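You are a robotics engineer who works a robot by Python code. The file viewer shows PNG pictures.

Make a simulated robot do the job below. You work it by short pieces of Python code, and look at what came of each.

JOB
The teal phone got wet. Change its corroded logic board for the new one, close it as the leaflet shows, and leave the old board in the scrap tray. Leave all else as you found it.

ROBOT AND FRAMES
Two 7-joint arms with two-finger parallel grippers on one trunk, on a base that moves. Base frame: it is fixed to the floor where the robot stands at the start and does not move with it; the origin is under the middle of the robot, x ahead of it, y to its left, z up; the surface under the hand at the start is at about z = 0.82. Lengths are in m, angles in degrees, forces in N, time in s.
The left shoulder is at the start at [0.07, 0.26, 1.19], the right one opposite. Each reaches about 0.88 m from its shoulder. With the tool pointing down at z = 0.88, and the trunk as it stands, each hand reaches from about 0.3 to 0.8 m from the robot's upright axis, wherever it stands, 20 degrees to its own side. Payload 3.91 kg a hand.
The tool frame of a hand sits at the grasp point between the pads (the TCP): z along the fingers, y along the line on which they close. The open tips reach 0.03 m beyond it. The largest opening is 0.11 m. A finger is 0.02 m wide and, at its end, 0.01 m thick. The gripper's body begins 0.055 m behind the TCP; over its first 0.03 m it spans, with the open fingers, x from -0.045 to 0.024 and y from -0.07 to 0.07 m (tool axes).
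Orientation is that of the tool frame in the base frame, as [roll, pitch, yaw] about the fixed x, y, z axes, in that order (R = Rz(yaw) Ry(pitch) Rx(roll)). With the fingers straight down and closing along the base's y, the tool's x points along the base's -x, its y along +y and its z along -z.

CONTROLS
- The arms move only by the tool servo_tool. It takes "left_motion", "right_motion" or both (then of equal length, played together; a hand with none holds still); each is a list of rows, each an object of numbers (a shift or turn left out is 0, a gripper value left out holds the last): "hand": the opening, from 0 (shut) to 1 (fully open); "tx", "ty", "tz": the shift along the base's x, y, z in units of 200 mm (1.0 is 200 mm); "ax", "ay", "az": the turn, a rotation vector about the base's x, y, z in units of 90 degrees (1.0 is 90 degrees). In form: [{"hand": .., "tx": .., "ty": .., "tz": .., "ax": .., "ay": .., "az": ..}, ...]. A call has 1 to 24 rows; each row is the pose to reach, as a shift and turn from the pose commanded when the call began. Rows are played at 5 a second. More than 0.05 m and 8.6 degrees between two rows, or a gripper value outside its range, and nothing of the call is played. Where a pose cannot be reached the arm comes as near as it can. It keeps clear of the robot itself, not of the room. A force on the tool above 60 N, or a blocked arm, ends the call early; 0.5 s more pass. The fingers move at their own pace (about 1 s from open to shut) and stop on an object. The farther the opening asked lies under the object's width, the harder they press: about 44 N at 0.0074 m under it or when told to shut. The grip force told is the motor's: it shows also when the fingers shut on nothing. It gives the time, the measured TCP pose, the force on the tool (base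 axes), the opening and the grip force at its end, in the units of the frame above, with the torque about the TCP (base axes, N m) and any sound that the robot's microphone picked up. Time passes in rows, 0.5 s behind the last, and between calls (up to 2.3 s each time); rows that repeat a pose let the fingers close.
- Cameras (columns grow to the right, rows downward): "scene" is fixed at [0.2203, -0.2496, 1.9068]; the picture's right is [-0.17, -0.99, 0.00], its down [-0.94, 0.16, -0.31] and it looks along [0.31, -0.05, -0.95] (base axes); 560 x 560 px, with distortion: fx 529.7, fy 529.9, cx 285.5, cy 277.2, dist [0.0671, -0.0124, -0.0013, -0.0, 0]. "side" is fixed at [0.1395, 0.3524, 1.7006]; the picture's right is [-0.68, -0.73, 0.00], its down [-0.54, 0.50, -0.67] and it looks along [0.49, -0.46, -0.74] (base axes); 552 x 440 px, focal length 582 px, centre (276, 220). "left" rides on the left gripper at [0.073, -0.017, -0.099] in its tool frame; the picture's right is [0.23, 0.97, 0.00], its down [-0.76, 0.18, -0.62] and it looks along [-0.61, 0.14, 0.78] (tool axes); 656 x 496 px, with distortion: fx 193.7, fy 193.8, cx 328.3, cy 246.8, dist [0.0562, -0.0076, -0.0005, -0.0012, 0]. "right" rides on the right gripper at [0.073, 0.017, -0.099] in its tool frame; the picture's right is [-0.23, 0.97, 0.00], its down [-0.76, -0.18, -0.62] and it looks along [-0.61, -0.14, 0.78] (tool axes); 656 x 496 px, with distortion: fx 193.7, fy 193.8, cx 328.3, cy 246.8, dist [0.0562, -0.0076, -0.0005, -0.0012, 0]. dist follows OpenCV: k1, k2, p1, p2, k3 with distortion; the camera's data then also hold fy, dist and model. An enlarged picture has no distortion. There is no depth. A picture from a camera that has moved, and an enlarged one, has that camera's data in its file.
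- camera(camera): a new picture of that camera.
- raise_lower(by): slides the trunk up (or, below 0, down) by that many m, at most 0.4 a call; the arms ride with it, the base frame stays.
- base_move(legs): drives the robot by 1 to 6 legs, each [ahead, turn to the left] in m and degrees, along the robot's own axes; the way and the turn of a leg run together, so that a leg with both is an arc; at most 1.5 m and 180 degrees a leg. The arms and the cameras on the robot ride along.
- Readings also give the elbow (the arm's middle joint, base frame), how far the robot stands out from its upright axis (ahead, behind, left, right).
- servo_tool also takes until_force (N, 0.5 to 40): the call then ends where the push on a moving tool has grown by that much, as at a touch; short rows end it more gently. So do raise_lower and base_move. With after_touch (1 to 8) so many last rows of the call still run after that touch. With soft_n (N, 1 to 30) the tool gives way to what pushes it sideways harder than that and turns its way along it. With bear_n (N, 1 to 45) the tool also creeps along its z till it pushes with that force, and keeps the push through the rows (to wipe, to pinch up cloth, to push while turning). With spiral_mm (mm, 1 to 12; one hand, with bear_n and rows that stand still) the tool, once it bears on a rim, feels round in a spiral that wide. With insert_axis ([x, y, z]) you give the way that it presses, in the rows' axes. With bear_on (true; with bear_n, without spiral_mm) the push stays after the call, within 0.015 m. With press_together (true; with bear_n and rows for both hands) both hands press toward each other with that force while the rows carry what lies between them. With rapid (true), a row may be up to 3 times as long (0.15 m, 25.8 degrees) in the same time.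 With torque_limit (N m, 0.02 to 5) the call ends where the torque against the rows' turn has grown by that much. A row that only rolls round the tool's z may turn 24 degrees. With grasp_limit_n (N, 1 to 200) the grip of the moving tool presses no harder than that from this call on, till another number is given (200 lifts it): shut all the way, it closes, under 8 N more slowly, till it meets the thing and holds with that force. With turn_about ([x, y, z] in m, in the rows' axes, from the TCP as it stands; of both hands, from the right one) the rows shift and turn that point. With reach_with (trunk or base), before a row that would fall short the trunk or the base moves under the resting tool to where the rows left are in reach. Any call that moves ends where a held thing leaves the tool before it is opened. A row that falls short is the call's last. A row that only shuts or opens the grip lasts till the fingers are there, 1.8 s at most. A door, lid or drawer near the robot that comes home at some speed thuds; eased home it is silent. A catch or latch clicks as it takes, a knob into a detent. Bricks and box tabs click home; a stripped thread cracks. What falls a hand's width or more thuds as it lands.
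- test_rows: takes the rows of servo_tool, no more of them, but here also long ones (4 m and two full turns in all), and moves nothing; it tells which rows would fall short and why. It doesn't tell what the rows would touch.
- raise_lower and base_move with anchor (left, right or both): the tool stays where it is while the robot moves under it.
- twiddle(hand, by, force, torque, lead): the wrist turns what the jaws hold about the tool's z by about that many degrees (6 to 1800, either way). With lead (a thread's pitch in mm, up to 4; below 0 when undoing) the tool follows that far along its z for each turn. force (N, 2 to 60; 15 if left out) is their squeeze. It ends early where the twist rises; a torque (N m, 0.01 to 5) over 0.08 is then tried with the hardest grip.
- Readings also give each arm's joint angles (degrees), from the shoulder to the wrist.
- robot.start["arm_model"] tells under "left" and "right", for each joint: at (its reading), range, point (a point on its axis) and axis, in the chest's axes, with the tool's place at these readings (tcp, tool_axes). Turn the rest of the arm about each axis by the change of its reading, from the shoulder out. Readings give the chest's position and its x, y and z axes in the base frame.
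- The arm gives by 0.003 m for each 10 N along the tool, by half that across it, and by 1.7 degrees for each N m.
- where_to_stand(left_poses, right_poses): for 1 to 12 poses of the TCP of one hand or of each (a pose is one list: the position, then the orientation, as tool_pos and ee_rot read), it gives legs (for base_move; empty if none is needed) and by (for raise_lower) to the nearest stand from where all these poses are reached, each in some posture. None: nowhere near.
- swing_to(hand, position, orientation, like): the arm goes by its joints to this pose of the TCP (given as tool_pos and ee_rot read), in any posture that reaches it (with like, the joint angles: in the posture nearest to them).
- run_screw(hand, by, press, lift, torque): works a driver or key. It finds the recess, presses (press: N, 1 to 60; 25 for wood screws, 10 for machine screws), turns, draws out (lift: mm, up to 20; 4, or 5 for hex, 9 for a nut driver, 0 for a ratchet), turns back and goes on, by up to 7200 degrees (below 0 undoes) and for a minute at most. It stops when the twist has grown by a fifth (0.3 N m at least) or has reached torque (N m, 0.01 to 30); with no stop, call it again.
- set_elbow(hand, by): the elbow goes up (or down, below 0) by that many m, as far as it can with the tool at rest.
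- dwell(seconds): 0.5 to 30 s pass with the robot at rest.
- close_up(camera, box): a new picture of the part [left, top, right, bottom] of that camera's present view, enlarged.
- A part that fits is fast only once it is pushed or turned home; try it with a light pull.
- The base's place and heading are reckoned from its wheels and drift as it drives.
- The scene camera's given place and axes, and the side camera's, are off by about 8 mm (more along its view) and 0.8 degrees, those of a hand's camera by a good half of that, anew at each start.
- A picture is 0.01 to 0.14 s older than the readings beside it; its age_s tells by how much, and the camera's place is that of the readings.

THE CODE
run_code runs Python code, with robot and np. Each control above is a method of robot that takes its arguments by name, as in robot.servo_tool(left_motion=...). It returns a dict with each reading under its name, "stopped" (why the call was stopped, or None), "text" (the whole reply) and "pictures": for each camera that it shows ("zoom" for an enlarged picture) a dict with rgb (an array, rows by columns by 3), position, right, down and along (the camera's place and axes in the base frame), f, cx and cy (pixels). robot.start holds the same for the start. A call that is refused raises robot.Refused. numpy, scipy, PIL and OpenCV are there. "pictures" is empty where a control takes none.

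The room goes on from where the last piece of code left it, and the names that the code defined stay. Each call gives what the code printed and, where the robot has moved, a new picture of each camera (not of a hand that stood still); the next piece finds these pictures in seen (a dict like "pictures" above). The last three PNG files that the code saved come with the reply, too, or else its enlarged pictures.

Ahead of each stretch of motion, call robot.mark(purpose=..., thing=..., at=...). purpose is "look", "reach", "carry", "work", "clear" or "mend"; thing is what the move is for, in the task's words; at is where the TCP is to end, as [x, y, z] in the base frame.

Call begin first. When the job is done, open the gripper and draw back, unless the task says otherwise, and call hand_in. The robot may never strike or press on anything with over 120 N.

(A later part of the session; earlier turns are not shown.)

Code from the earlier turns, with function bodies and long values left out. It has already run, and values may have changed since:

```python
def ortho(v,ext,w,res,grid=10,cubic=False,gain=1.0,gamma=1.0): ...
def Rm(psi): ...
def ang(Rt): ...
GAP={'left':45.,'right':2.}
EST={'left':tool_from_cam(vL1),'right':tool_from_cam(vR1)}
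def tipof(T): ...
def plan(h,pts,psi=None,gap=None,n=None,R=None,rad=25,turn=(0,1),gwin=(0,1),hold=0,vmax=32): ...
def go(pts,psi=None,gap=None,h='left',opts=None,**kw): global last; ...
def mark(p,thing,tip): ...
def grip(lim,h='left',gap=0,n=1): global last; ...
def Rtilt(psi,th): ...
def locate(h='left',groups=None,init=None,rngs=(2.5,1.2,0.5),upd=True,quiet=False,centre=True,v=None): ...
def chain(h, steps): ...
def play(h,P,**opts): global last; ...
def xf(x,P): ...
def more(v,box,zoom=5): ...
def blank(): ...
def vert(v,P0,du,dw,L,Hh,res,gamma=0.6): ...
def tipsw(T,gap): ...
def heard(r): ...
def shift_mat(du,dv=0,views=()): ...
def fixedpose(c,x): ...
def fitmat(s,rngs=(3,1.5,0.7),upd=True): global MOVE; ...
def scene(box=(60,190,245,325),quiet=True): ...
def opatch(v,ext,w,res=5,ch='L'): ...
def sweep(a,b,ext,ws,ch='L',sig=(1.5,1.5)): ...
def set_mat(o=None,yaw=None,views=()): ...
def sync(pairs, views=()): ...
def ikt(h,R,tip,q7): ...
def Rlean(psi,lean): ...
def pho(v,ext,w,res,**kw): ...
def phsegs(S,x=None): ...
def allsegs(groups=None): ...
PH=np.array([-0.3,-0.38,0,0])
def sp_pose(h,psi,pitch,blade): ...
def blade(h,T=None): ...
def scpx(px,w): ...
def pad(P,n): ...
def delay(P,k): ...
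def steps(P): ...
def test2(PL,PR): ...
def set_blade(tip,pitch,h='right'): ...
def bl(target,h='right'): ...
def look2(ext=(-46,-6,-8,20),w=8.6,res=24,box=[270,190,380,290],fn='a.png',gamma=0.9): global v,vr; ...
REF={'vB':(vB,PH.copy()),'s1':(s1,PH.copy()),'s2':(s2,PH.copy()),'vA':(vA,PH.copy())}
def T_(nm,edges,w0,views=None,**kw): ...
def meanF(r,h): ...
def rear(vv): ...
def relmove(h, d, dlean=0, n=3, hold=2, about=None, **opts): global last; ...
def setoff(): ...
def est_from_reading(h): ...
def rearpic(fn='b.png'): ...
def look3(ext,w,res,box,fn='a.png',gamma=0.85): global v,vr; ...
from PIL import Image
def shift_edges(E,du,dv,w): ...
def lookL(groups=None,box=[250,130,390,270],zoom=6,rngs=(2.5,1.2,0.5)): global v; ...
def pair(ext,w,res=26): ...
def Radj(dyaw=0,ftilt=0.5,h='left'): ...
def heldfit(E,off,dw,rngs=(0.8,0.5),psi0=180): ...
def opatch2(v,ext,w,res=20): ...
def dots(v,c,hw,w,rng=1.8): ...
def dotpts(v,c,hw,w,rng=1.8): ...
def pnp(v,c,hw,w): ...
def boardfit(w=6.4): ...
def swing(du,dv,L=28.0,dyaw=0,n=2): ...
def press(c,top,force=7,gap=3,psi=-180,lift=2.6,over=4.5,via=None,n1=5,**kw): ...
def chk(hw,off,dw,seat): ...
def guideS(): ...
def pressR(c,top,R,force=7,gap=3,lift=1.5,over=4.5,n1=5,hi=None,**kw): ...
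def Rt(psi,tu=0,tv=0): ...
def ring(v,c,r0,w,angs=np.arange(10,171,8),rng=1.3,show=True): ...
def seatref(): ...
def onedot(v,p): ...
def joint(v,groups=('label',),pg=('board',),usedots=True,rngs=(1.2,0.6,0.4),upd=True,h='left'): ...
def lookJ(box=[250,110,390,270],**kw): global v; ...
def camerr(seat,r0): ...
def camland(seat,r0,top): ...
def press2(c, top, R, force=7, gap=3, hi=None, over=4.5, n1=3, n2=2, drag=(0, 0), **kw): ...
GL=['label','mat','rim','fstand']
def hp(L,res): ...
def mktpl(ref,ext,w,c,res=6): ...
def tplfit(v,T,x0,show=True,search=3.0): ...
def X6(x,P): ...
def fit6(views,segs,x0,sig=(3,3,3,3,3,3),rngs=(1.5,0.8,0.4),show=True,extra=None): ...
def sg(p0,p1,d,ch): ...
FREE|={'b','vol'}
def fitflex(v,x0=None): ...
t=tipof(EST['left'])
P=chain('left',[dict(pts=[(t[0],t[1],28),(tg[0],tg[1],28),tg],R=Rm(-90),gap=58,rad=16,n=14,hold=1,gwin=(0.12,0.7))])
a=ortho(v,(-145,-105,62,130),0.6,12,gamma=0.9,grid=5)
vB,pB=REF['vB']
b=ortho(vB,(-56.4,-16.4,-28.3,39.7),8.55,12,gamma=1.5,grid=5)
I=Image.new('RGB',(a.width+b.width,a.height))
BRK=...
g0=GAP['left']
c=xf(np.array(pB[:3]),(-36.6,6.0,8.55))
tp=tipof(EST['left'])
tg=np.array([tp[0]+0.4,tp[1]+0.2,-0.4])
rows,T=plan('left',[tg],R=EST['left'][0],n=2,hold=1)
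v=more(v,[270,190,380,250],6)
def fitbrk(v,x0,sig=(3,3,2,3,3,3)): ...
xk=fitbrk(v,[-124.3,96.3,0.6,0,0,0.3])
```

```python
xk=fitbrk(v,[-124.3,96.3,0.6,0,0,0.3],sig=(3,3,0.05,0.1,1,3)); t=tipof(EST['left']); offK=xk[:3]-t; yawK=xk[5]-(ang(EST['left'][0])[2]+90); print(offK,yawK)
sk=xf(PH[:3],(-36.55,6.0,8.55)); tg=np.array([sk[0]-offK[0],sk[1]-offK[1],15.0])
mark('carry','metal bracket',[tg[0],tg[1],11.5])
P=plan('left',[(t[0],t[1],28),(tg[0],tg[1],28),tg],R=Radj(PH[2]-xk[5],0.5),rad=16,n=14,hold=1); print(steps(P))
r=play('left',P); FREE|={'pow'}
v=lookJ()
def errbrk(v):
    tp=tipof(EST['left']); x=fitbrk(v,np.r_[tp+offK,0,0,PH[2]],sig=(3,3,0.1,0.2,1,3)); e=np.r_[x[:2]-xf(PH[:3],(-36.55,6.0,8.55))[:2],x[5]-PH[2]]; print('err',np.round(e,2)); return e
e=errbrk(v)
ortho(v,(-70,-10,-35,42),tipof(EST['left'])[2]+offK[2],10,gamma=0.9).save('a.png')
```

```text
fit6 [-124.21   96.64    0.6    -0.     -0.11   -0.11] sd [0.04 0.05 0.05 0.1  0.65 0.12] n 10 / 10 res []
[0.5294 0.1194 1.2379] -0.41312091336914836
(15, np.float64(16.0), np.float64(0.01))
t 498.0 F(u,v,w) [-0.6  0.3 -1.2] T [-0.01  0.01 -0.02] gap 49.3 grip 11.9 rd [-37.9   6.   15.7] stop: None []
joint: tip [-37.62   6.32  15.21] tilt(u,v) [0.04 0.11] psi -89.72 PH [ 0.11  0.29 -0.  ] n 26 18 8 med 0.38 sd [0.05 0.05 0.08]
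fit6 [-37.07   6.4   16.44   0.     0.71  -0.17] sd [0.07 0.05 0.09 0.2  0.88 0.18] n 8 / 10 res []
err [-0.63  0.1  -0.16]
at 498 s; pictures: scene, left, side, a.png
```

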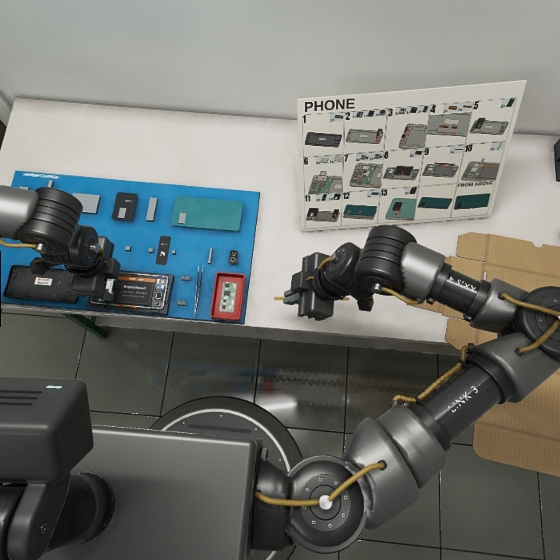

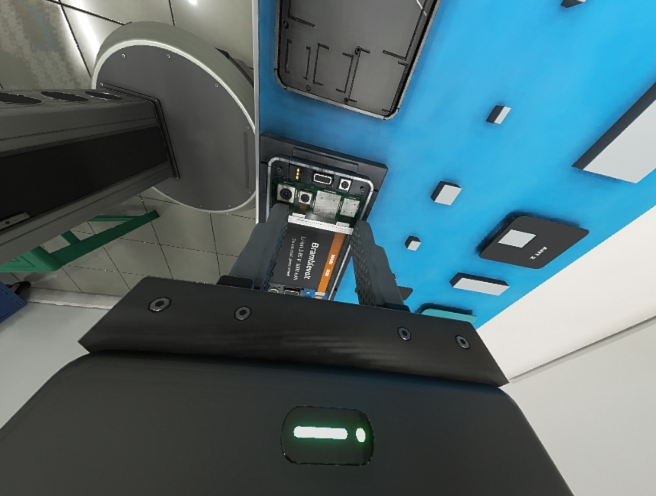

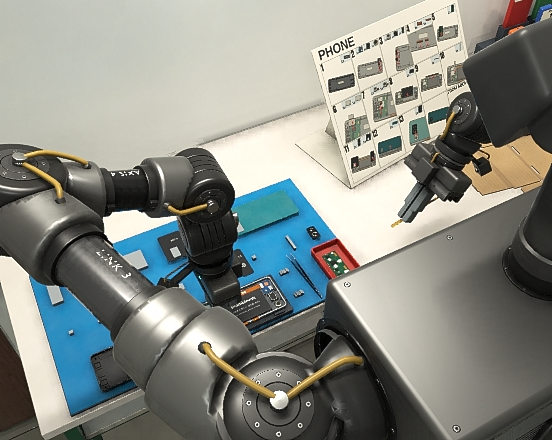

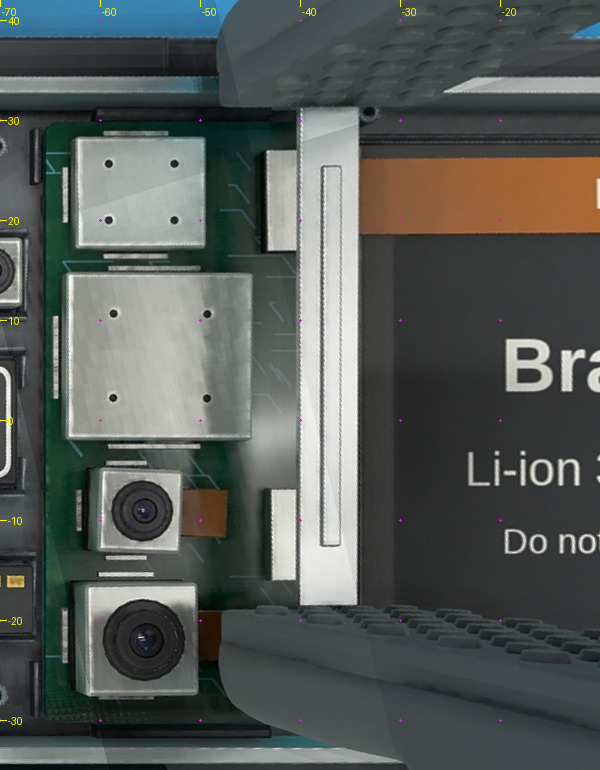

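```python
tp=tipof(EST['left']); tg=np.array([tp[0]+0.75,tp[1]-0.1,11.5])
r=go([(tg[0],tg[1],13.2),tg],R=Radj(0.1,0.5),rad=1,n=4,hold=2)
v=lookJ(); e=errbrk(v)
ortho(v,(-70,-10,-35,42),tipof(EST['left'])[2]+offK[2],10,gamma=0.9).save('a.png')
```

```text
t 499.3 F(u,v,w) [0.2 1.1 0.3] T [-0.01  0.04  0.01] gap 49.3 grip 11.9 rd [-35.2   7.   11.8] stop: None []
joint: tip [-36.52   5.78  11.63] tilt(u,v) [0.07 0.06] psi -89.71 PH [ 0.06  0.26 -0.02] n 25 16 8 med 0.46 sd [0.05 0.05 0.08]
fit6 [-35.98   5.86  12.87   0.01   0.15  -0.12] sd [0.06 0.05 0.09 0.2  0.66 0.16] n 10 / 10 res []
err [ 0.51 -0.41 -0.09]
at 499 s; pictures: scene, left, side, a.png
```

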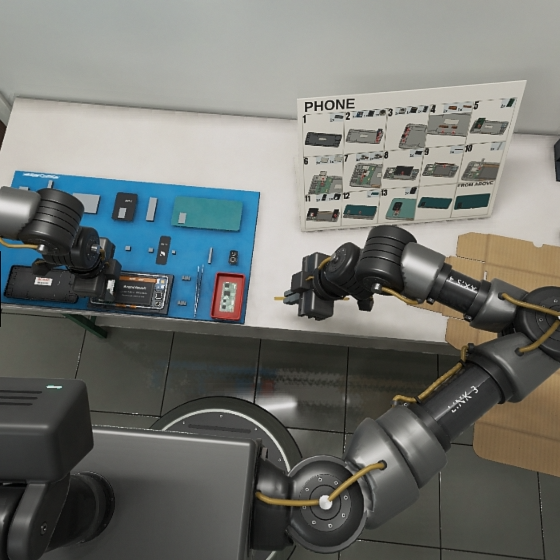

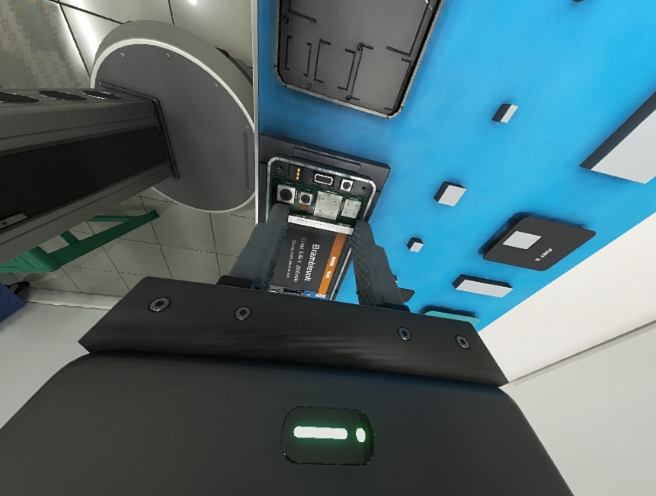

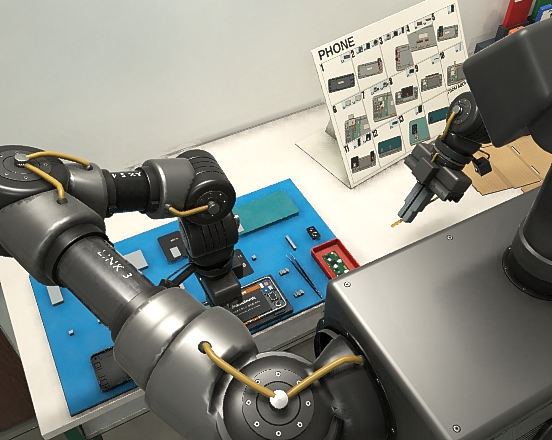

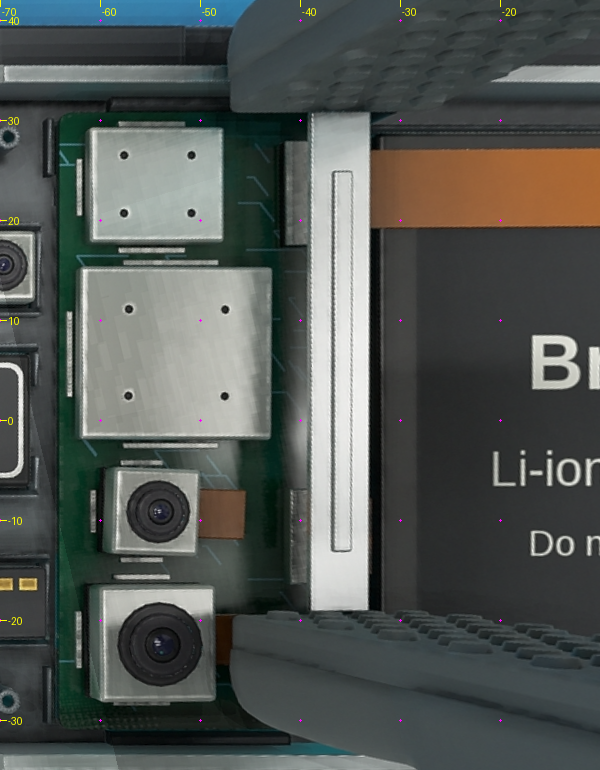

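```python
mark('clear','metal bracket',tipof(EST['left']))
r=grip(9,'left',gap=54); print(heard(r))
v=lookJ(); x=fitbrk(v,np.r_[xf(PH[:3],(-36.2,5.8,8.55)),0,0,PH[2]],sig=(3,3,0.2,0.3,2,3)); print('err',np.round(x[:2]-xf(PH[:3],(-36.55,6.0,8.55))[:2],2),x[5]-PH[2])
ortho(v,(-70,-10,-35,42),8.55,10,gamma=0.9).save('a.png')
```

```text
t 499.9 F(u,v,w) [ 1.1  0.2 -0.6] T [ 0.01 -0.06 -0.01] gap 54.3 grip 0.0 rd [-35.1   7.1  11.7] stop: None []
[]
joint: tip [-36.47   5.97  11.53] tilt(u,v) [0.05 0.08] psi -89.71 PH [ 0.04  0.24 -0.04] n 25 15 8 med 0.45 sd [0.05 0.05 0.08]
fit6 [-36.19   6.07   8.39  -0.05  -0.03   0.41] sd [0.12 0.06 0.2  0.3  0.81 0.21] n 10 / 10 res []
err [ 0.32 -0.2 ] 0.45037491463494717
at 500 s; pictures: scene, left, side, a.png
```

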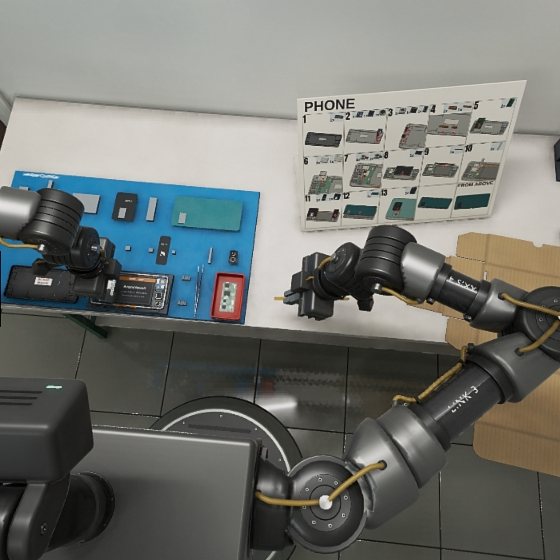

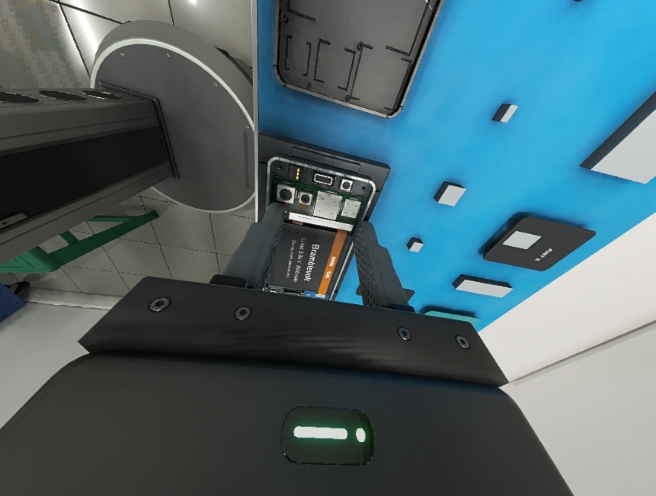

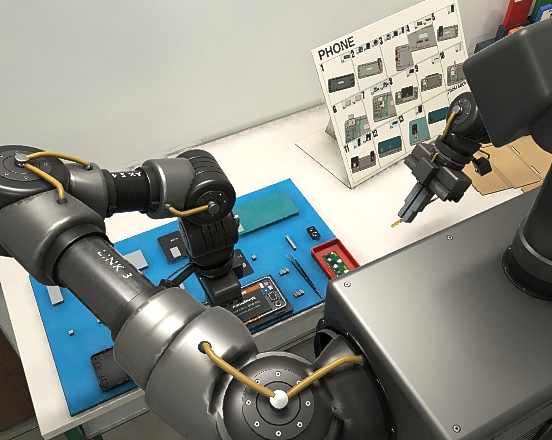

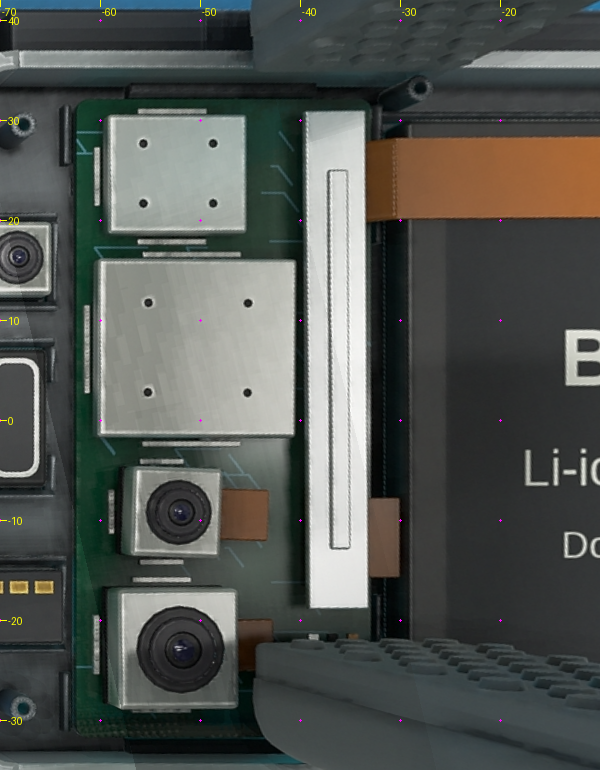

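```python
def press3(c,top,R,force=6,gap=2,hi=None,over=4.5,n1=2,n2=3,**kw):
    t=tipof(EST['left']); hi=hi or top+2.8; g0=GAP['left']
    P=chain('left',[dict(pts=[(t[0],t[1],hi)],n=n1),dict(pts=[(c[0],c[1],hi)],R=R,gap=gap+4,n=n2,gwin=(0,0.6)),dict(pts=[(c[0],c[1],hi)],gap=gap,n=2,gwin=(0,0.01)),dict(pts=[(c[0],c[1],top+0.6),(c[0],c[1],top+0.33-over)],rad=0.3,n=4,gap=gap)])
    rows=P[0]; del rows[n1+n2+1]
    r=play('left',(rows,P[1]),until_force=force,**kw); print(heard(r))
    EST['left']=(P[1][0],np.array([c[0],c[1],top+0.5])-30*P[1][0][:,2]); return r
mark('work','metal bracket',[-41.3,7.2,8.5])
r=press3((-41.3,7.2),8.5,Rt(-90,0,0.5),force=6,gap=1.5,hi=13.4)
v=lookJ(usedots=False)
ortho(v,(-70,-10,-35,42),8.55,10,gamma=0.9).save('a.png')
```

```text
t 505.3 F(u,v,w) [0.6 1.  0.9] T [0.04 0.01 0.  ] gap 0.0 grip 11.2 rd [-39.8   6.9   9.2] stop: stopped in row 10 (left hand): the force on the tool changed by as much as was asked; the commanded pose now lies on the row's line, as far along as the tool got ['heard: snap', "stopped in row 10 (left hand): the force on the tool changed by as much as was asked; the commanded pose now lies on the row's line, as far along as the tool got"]
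['heard: snap']
joint: tip [-40.88   7.47   9.52] tilt(u,v) [-0.22  0.42] psi -90.03 PH [-0.04  0.21 -0.06] n 30 13 0 med 0.32 sd [0.05 0.04 0.07]
at 505 s; pictures: scene, left, side, a.png
```

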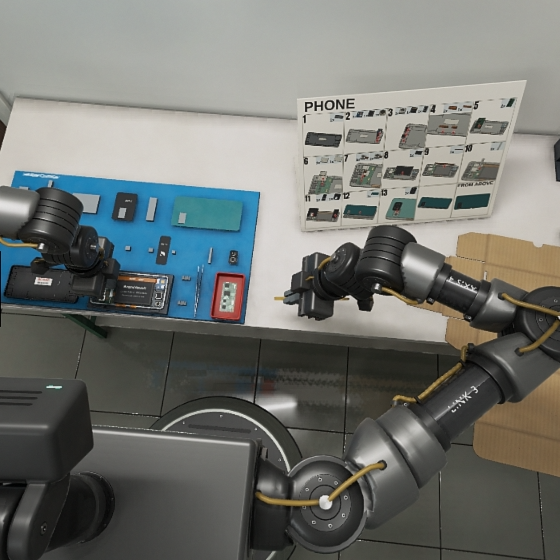

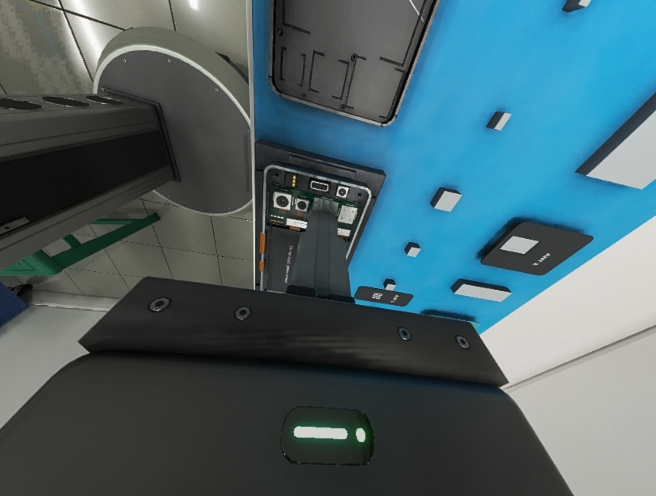

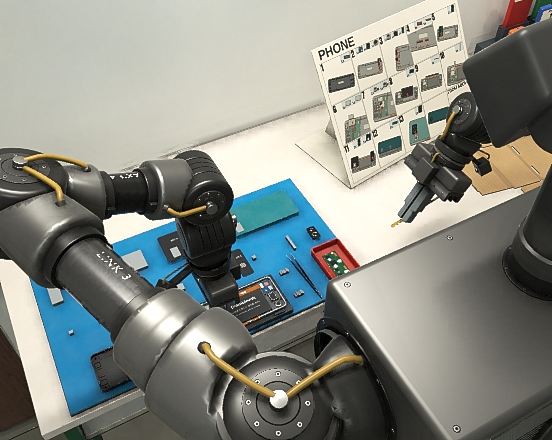

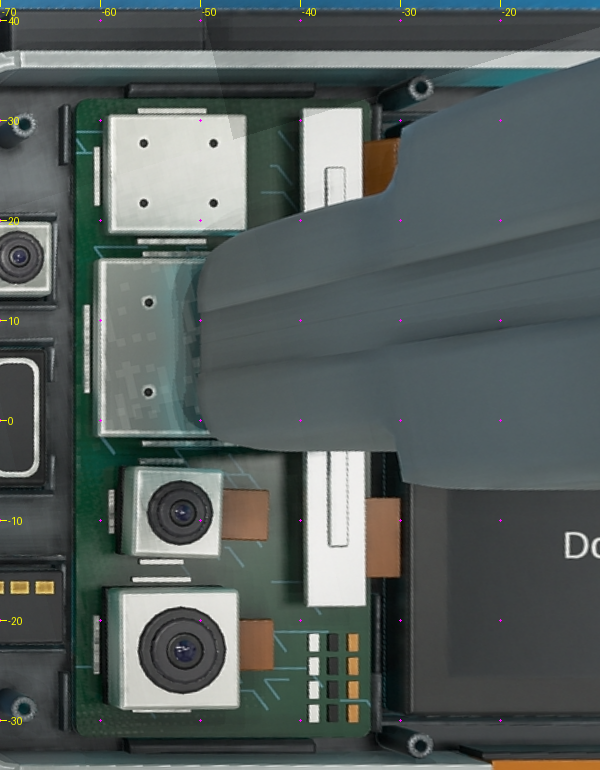

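```python
t=tipof(EST['left']); tg=np.array([-49.8,193.0,5.5])
mark('reach','upper inner cover',[-49.8,193.0,0])
P=chain('left',[dict(pts=[(t[0],t[1],28),(tg[0],tg[1],28),tg],R=Rm(-90),gap=76,rad=16,n=15,hold=1,gwin=(0.1,0.55))]); print(steps(P))
r=play('left',P,grasp_limit_n=200)
v=locate('left',GL); v=more(v,[260,160,390,260],6)
ortho(v,(-85,-15,150,236),0.8,10,gamma=0.7,grid=5).save('a.png')
s=scene(); ortho(s,(-85,85,-45,45),8.5,7,gamma=0.8).save('b.png')
print(REF.keys())
```

```text
(16, np.float64(20.5), np.float64(0.04))
t 508.7 F(u,v,w) [-0.4  0.9  0.6] T [ 0.01 -0.02  0.  ] gap 76.1 grip 0.0 rd [-48.1 192.6   3.9] stop: None []
left seen: tip [-49.22 192.97   4.63] tilt(u,v) [-0.07 -0.17] psi -90.13 | off est [ 0.58 -0.03 -0.87] | n 42 med 0.052 bad 0 sd 0.04 | rd [-48.1 192.6   3.9]
dict_keys(['vB', 's1', 's2', 'vA', 'vC', 'vR1', 'vD', 's3', 's4', 'vE'])
at 509 s; pictures: scene, left, side, a.png, b.png
```

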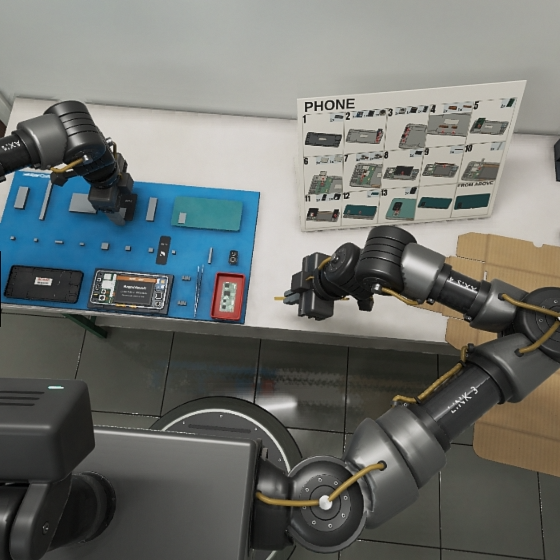

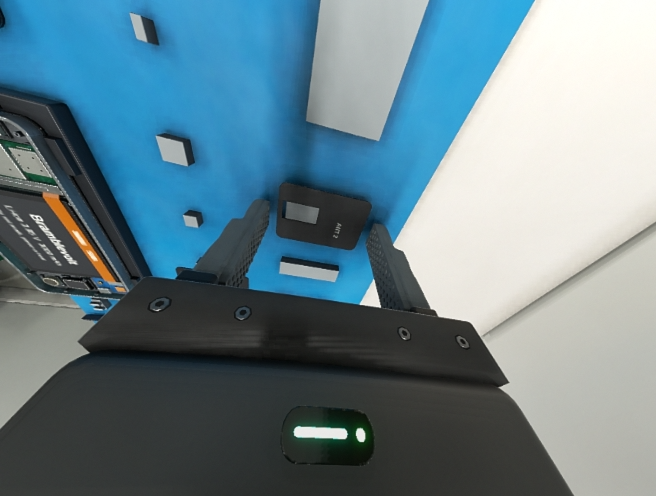

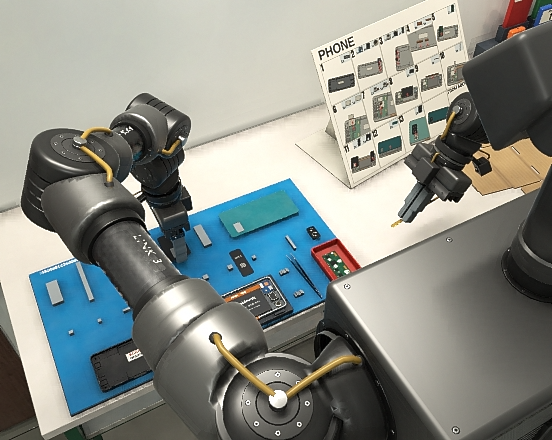

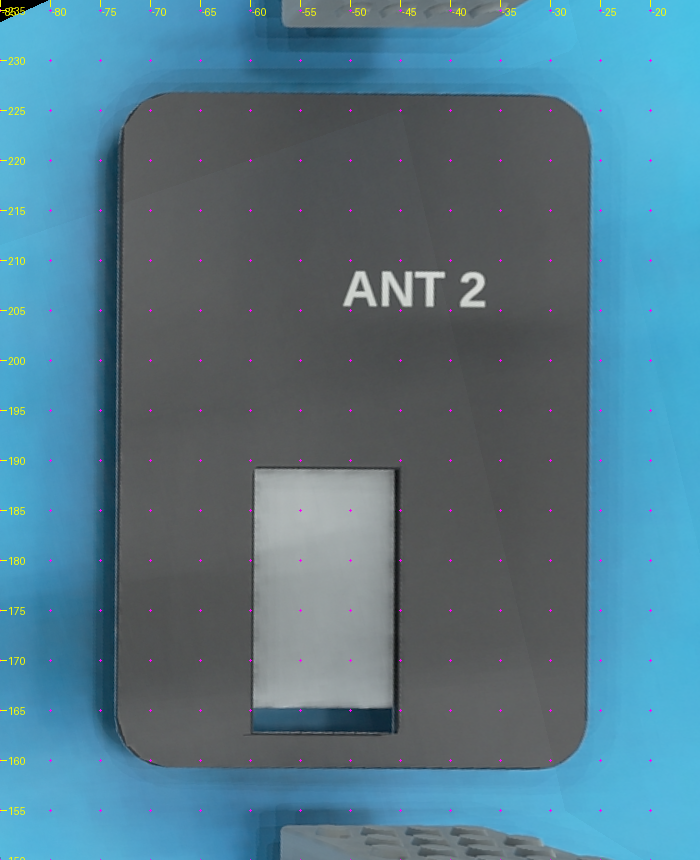

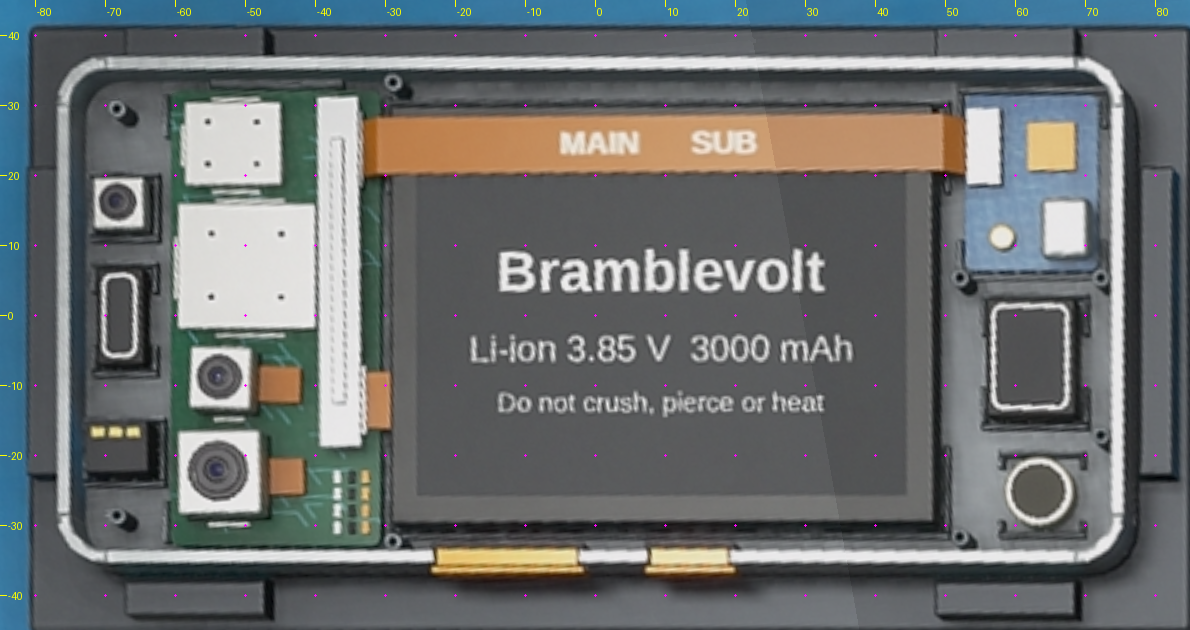

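```python
UC=[sg((a,s*33.65,0),(a+10,s*33.65,0),(0,s,0),'B') for s in (1,-1) for a in (-17,-5,7)]+[sg((23.45,a,0),(23.45,a+12,0),(1,0,0),'B') for a in (-26,-6,14)]
g0=GAP['left']; GAP['left']=110
xu=fit6([v],UC,[-49.6,192.95,0.8,0,0,-0.3],sig=(3,3,0.01,0.01,0.01,3)); GAP['left']=g0
REF['ucov']=(v,np.array([xu[0],xu[1],xu[5]]))
TU=mktpl(REF['ucov'],(-3,16,10,18.5),0.8,(0,0),res=8)
tg=np.array([xu[0],xu[1],-0.3])
r=go([(tg[0],tg[1],2.2),tg],R=Radj(xu[5]-(ang(EST['left'][0])[2]+90),0.5),gap=72,rad=2,n=4,hold=1)
v=locate('left',GL); ortho(v,(-85,-15,150,236),0.8,6,gamma=0.7,grid=5).save('a.png')
```

```text
fit6 [-49.52 192.85   0.8    0.     0.    -0.35] sd [0.04 0.08 0.01 0.01 0.01 0.15] n 9 / 9 res [(0, -0.18), (1, -0.17), (2, -0.14)]
t 509.8 F(u,v,w) [ 0.3  0.3 -0.1] T [0.   0.02 0.06] gap 72.0 grip 0.0 rd [-49.2 193.3  -0.2] stop: None []
left seen: tip [-50.17 192.46   0.38] tilt(u,v) [-0.07 -0.25] psi -90.10 | off est [-0.65 -0.39  0.68] | n 40 med 0.051 bad 0 sd 0.04 | rd [-49.2 193.3  -0.2]
at 510 s; pictures: scene, left, side, a.png
```

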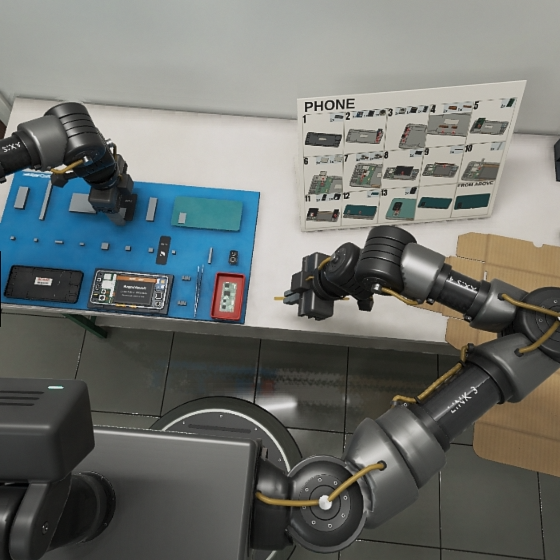

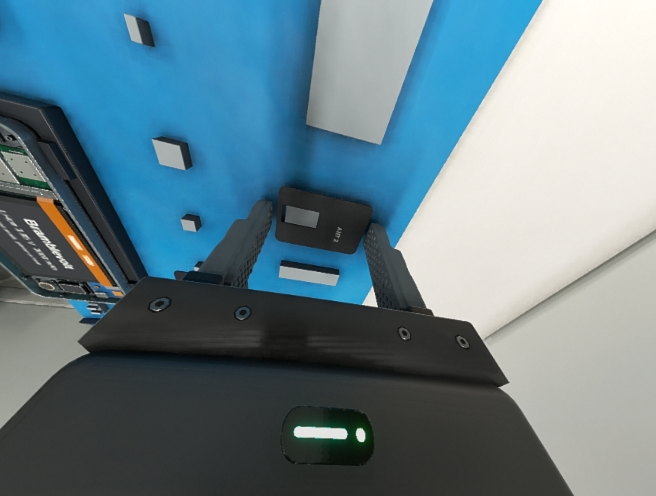

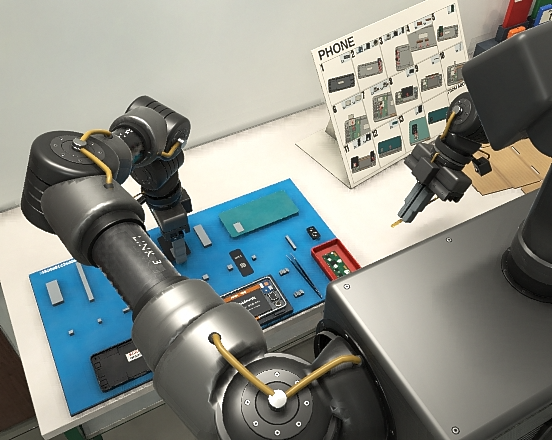

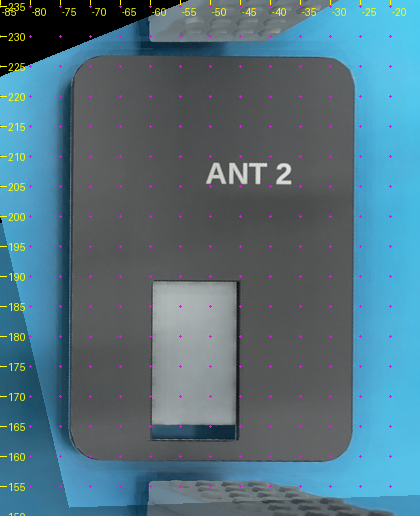

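```python
tp=tipof(EST['left']); tg=np.array([tp[0]+0.4,tp[1]+0.3,-0.25])
rows,T=plan('left',[tg],R=EST['left'][0],n=2,hold=1)
rows.append(dict(rows[-1],hand=0.0))
r=play('left',(rows,T),grasp_limit_n=12)
v=locate('left',GL); v=more(v,[260,170,390,260],6)
g0=GAP['left']; GAP['left']=110
UC2=[sg((a,s*33.6,0),(a+5,s*33.6,0),(0,s,0),'B') for s in (1,-1) for a in (-18,)]+UC[6:]
xu2=fit6([v],UC2,[-49.6,192.85,0.8,0,0,-0.2],sig=(3,3,0.01,0.01,0.01,3)); GAP['left']=g0
tplfit(v,TU,xu2)
ortho(v,(-85,-15,150,236),0.8,8,gamma=0.7,grid=5).save('a.png')
```

```text
t 511.5 F(u,v,w) [0.2 0.3 0.5] T [-0.02  0.    0.05] gap 67.1 grip 12.7 rd [-49.5 192.9  -0.2] stop: None []
left seen: tip [-49.75 193.22  -0.49] tilt(u,v) [-0.13 -0.25] psi -90.12 | off est [ 0.02  0.45 -0.24] | n 40 med 0.057 bad 0 sd 0.04 | rd [-49.5 192.9  -0.2]
fit6 [-49.2  192.87   0.8    0.    -0.    -0.95] sd [0.05 0.07 0.01 0.01 0.01 0.16] n 4 / 5 res []
tpl [-49.33 193.25   0.85   0.83  -0.31  -0.3 ] cc 1.00
at 512 s; pictures: scene, left, side, a.png
```

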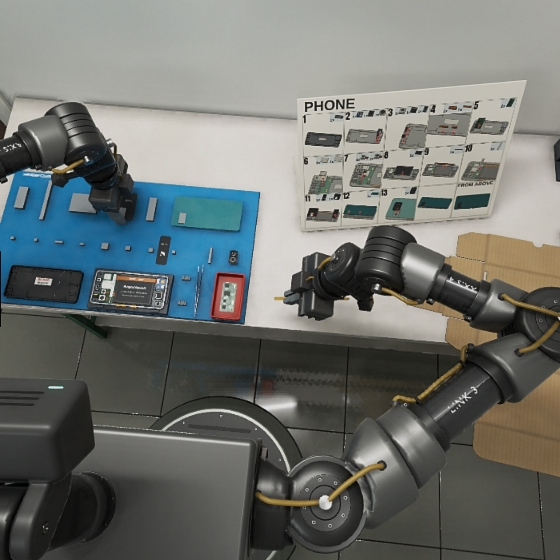

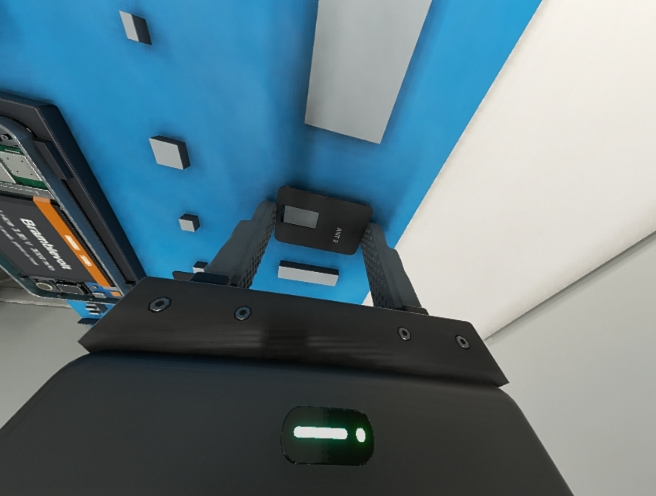

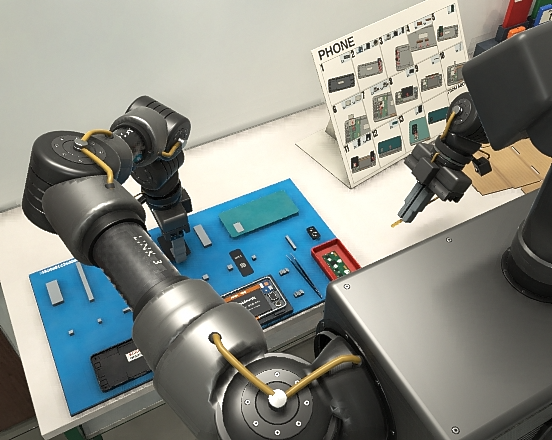

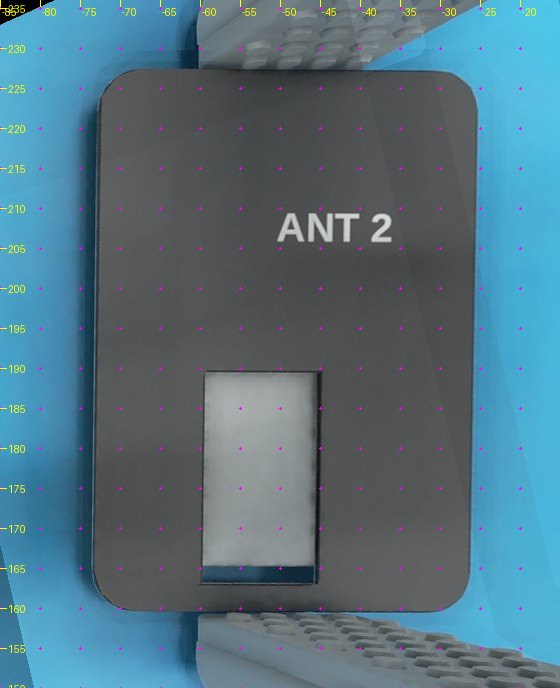

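```python
t=tipof(EST['left']); offU=np.array([-49.4,193.25,1.1])-t; print(offU)
su=xf(PH[:3],(-50.0,0,10.7)); tg=np.array([su[0]-offU[0],su[1]-offU[1],15.0])
mark('carry','upper inner cover',[tg[0],tg[1],11.5])
P=plan('left',[(t[0],t[1],30),(tg[0],tg[1],30),tg],R=Radj(PH[2]+0.25,0.5),rad=18,n=16,hold=1); print(steps(P))
r=play('left',P); FREE|={'ucov'}
v=lookJ(box=[250,150,390,270],pg=(),usedots=False)
tp=tipof(EST['left']); xu=tplfit(v,TU,np.r_[tp+offU,0.8,0,0])
ortho(v,(-85,-15,-43,43),tp[2]+offU[2],10,gamma=0.7,grid=5).save('a.png')
```

```text
[0.3489 0.0344 1.5939]
(17, np.float64(20.2), np.float64(0.02))
t 515.2 F(u,v,w) [-0.1 -0.8  0. ] T [0.   0.   0.04] gap 67.1 grip 12.8 rd [-48.3  -0.1  14.9] stop: None []
joint: tip [-49.46  -0.63  14.03] tilt(u,v) [0.11 0.28] psi -90.05 PH [0.02 0.3  0.04] n 39 10 0 med 0.42 sd [0.05 0.05 0.09]
tpl [-49.08  -0.63  15.42   1.07   0.28  -0.22] cc 1.00
at 515 s; pictures: scene, left, side, a.png
```

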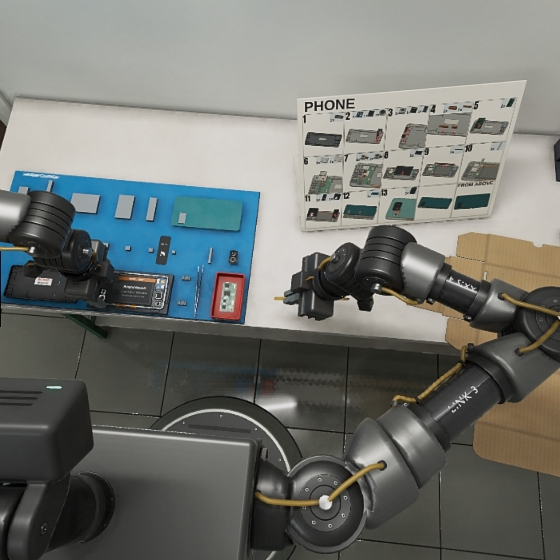

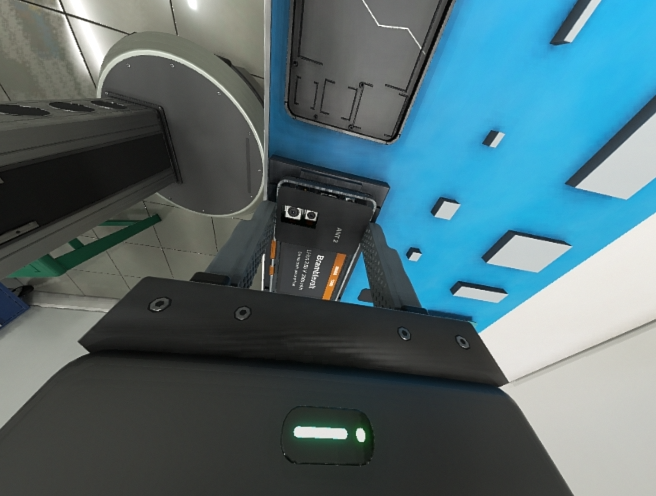

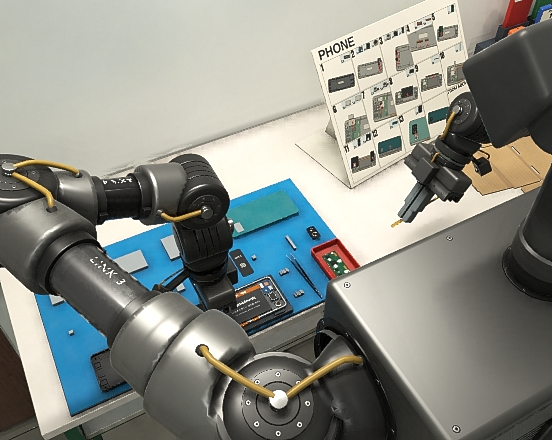

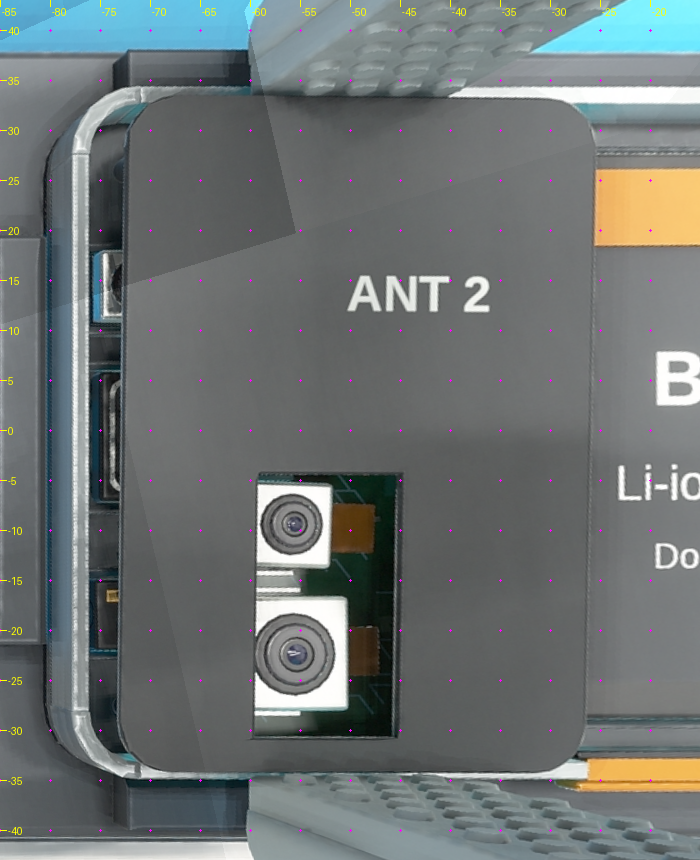

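```python
tp=tipof(EST['left']); tg=np.array([tp[0]-0.75,tp[1]+0.88,11.55])
r=go([(tg[0],tg[1],12.9),tg],R=Radj(0.2,0.5),rad=1,n=4,hold=2)
def erru():
    global v,xu
    v=lookJ(box=[250,150,390,270],pg=(),usedots=False)
    tp=tipof(EST['left']); xu=tplfit(v,TU,np.r_[tp+[0.38,0,1.39],1,0,0]); print('err',np.round(xu[:2]-xf(PH[:3],(-50.1,0,0))[:2],2),round(xu[5]-PH[2],2))
    ortho(v,(-85,-15,-43,43),xu[2],10,gamma=0.7,grid=5).save('a.png')
erru()
```

```text
t 516.4 F(u,v,w) [ 1.  -1.   0.5] T [ 0.02 -0.01 -0.01] gap 67.1 grip 12.7 rd [-50.1   0.4  12.6] stop: None []
joint: tip [-51.16   0.38  13.25] tilt(u,v) [0.12 0.26] psi -90.04 PH [-0.01  0.31 -0.03] n 40 10 0 med 0.44 sd [0.05 0.05 0.09]
tpl [-50.76   0.38  14.6    1.12   0.25  -0.2 ] cc 1.00
err [-0.65  0.05] -0.17
at 516 s; pictures: scene, side, a.png
```

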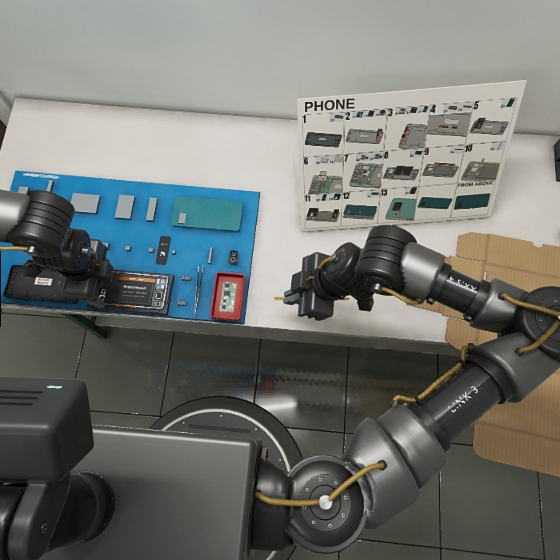

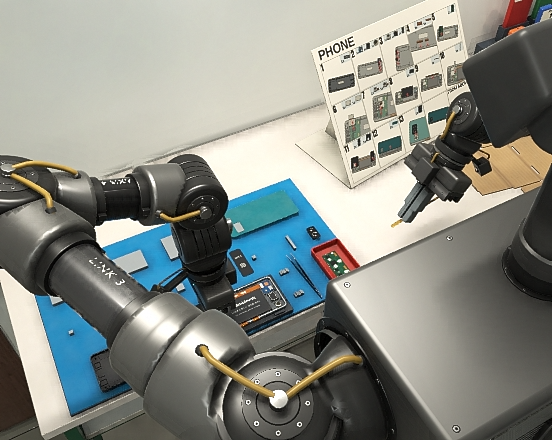

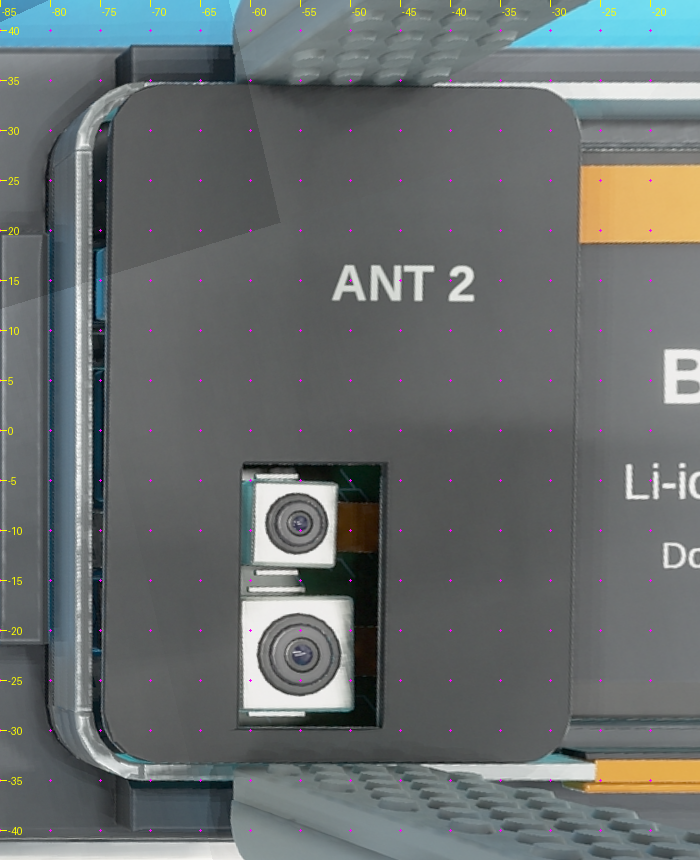

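```python
tp=tipof(EST['left']); tg=np.array([tp[0]+0.7,tp[1]-0.05,11.75])
r=go([tg],R=Radj(0.1,0.3),n=3,hold=1)
erru()
```

```text
t 517.5 F(u,v,w) [-0.4 -0.4  2.2] T [-0.11  0.03 -0.03] gap 67.1 grip 12.7 rd [-50.2   1.5  10.8] stop: None []
joint: tip [-50.89   0.73  11.24] tilt(u,v) [ 0.11 -0.19] psi -89.53 PH [-0.03  0.3  -0.02] n 40 10 0 med 0.43 sd [0.05 0.05 0.09]
tpl [-50.56   0.72  12.7    1.06  -0.15   0.32] cc 1.00
err [-0.43  0.41] 0.34
at 517 s; pictures: scene, side, a.png
```

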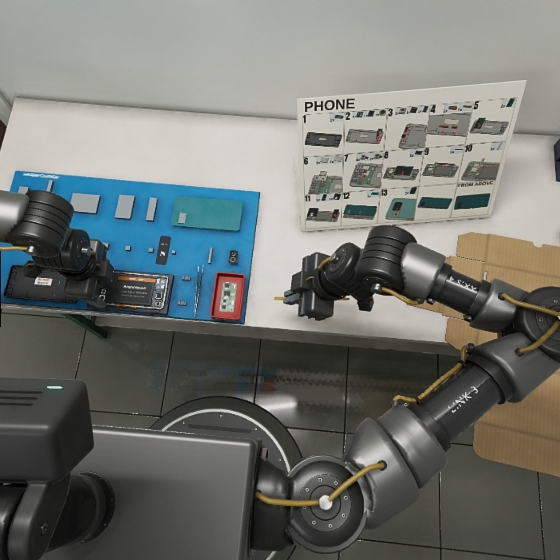

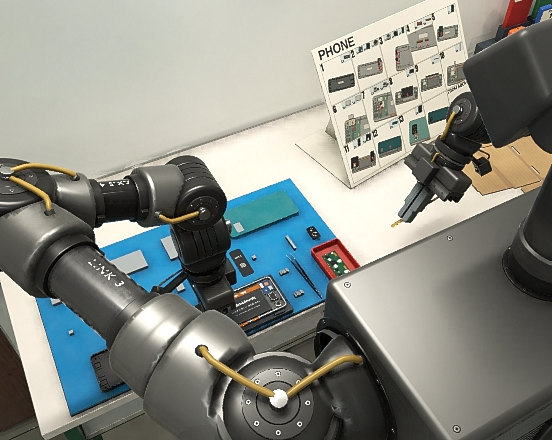

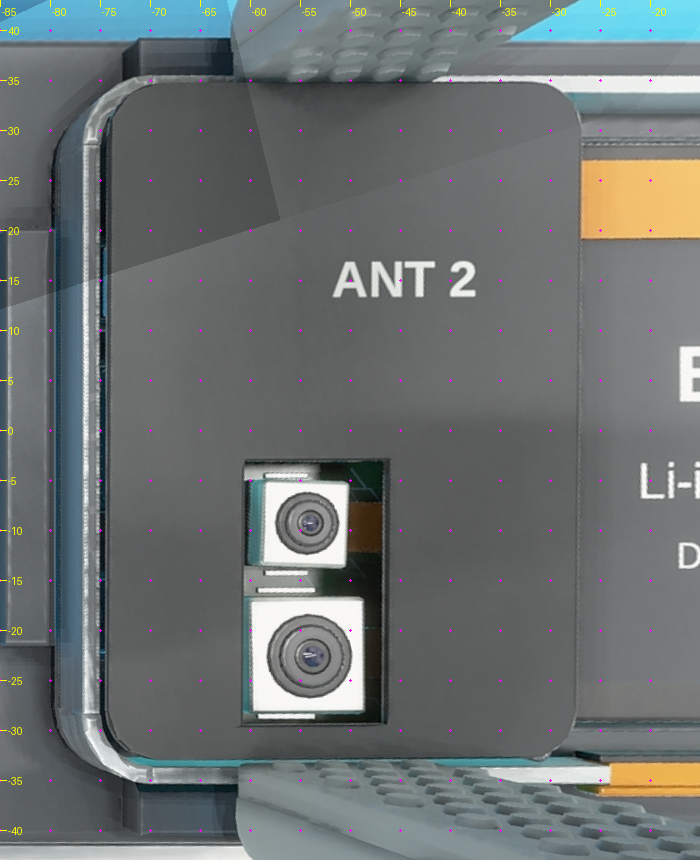

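```python
tp=tipof(EST['left']); tg=np.array([tp[0]+0.6,tp[1]-0.38,11.75])
r=go([(tp[0],tp[1],11.8),tg],R=Radj(-0.15,0.0),rad=0.1,n=2,hold=1)
erru()
```

```text
t 518.1 F(u,v,w) [-0.6  0.3  0.7] T [-0.02  0.   -0.04] gap 67.1 grip 12.9 rd [-48.    1.   12.3] stop: None []
joint: tip [-49.66   0.96  11.98] tilt(u,v) [ 0.06 -0.13] psi -90.02 PH [0.01 0.29 0.02] n 37 10 0 med 0.43 sd [0.05 0.04 0.09]
tpl [-49.31   0.95  13.41   1.    -0.11  -0.16] cc 1.00
err [0.78 0.68] -0.18
at 518 s; pictures: scene, side, a.png
```

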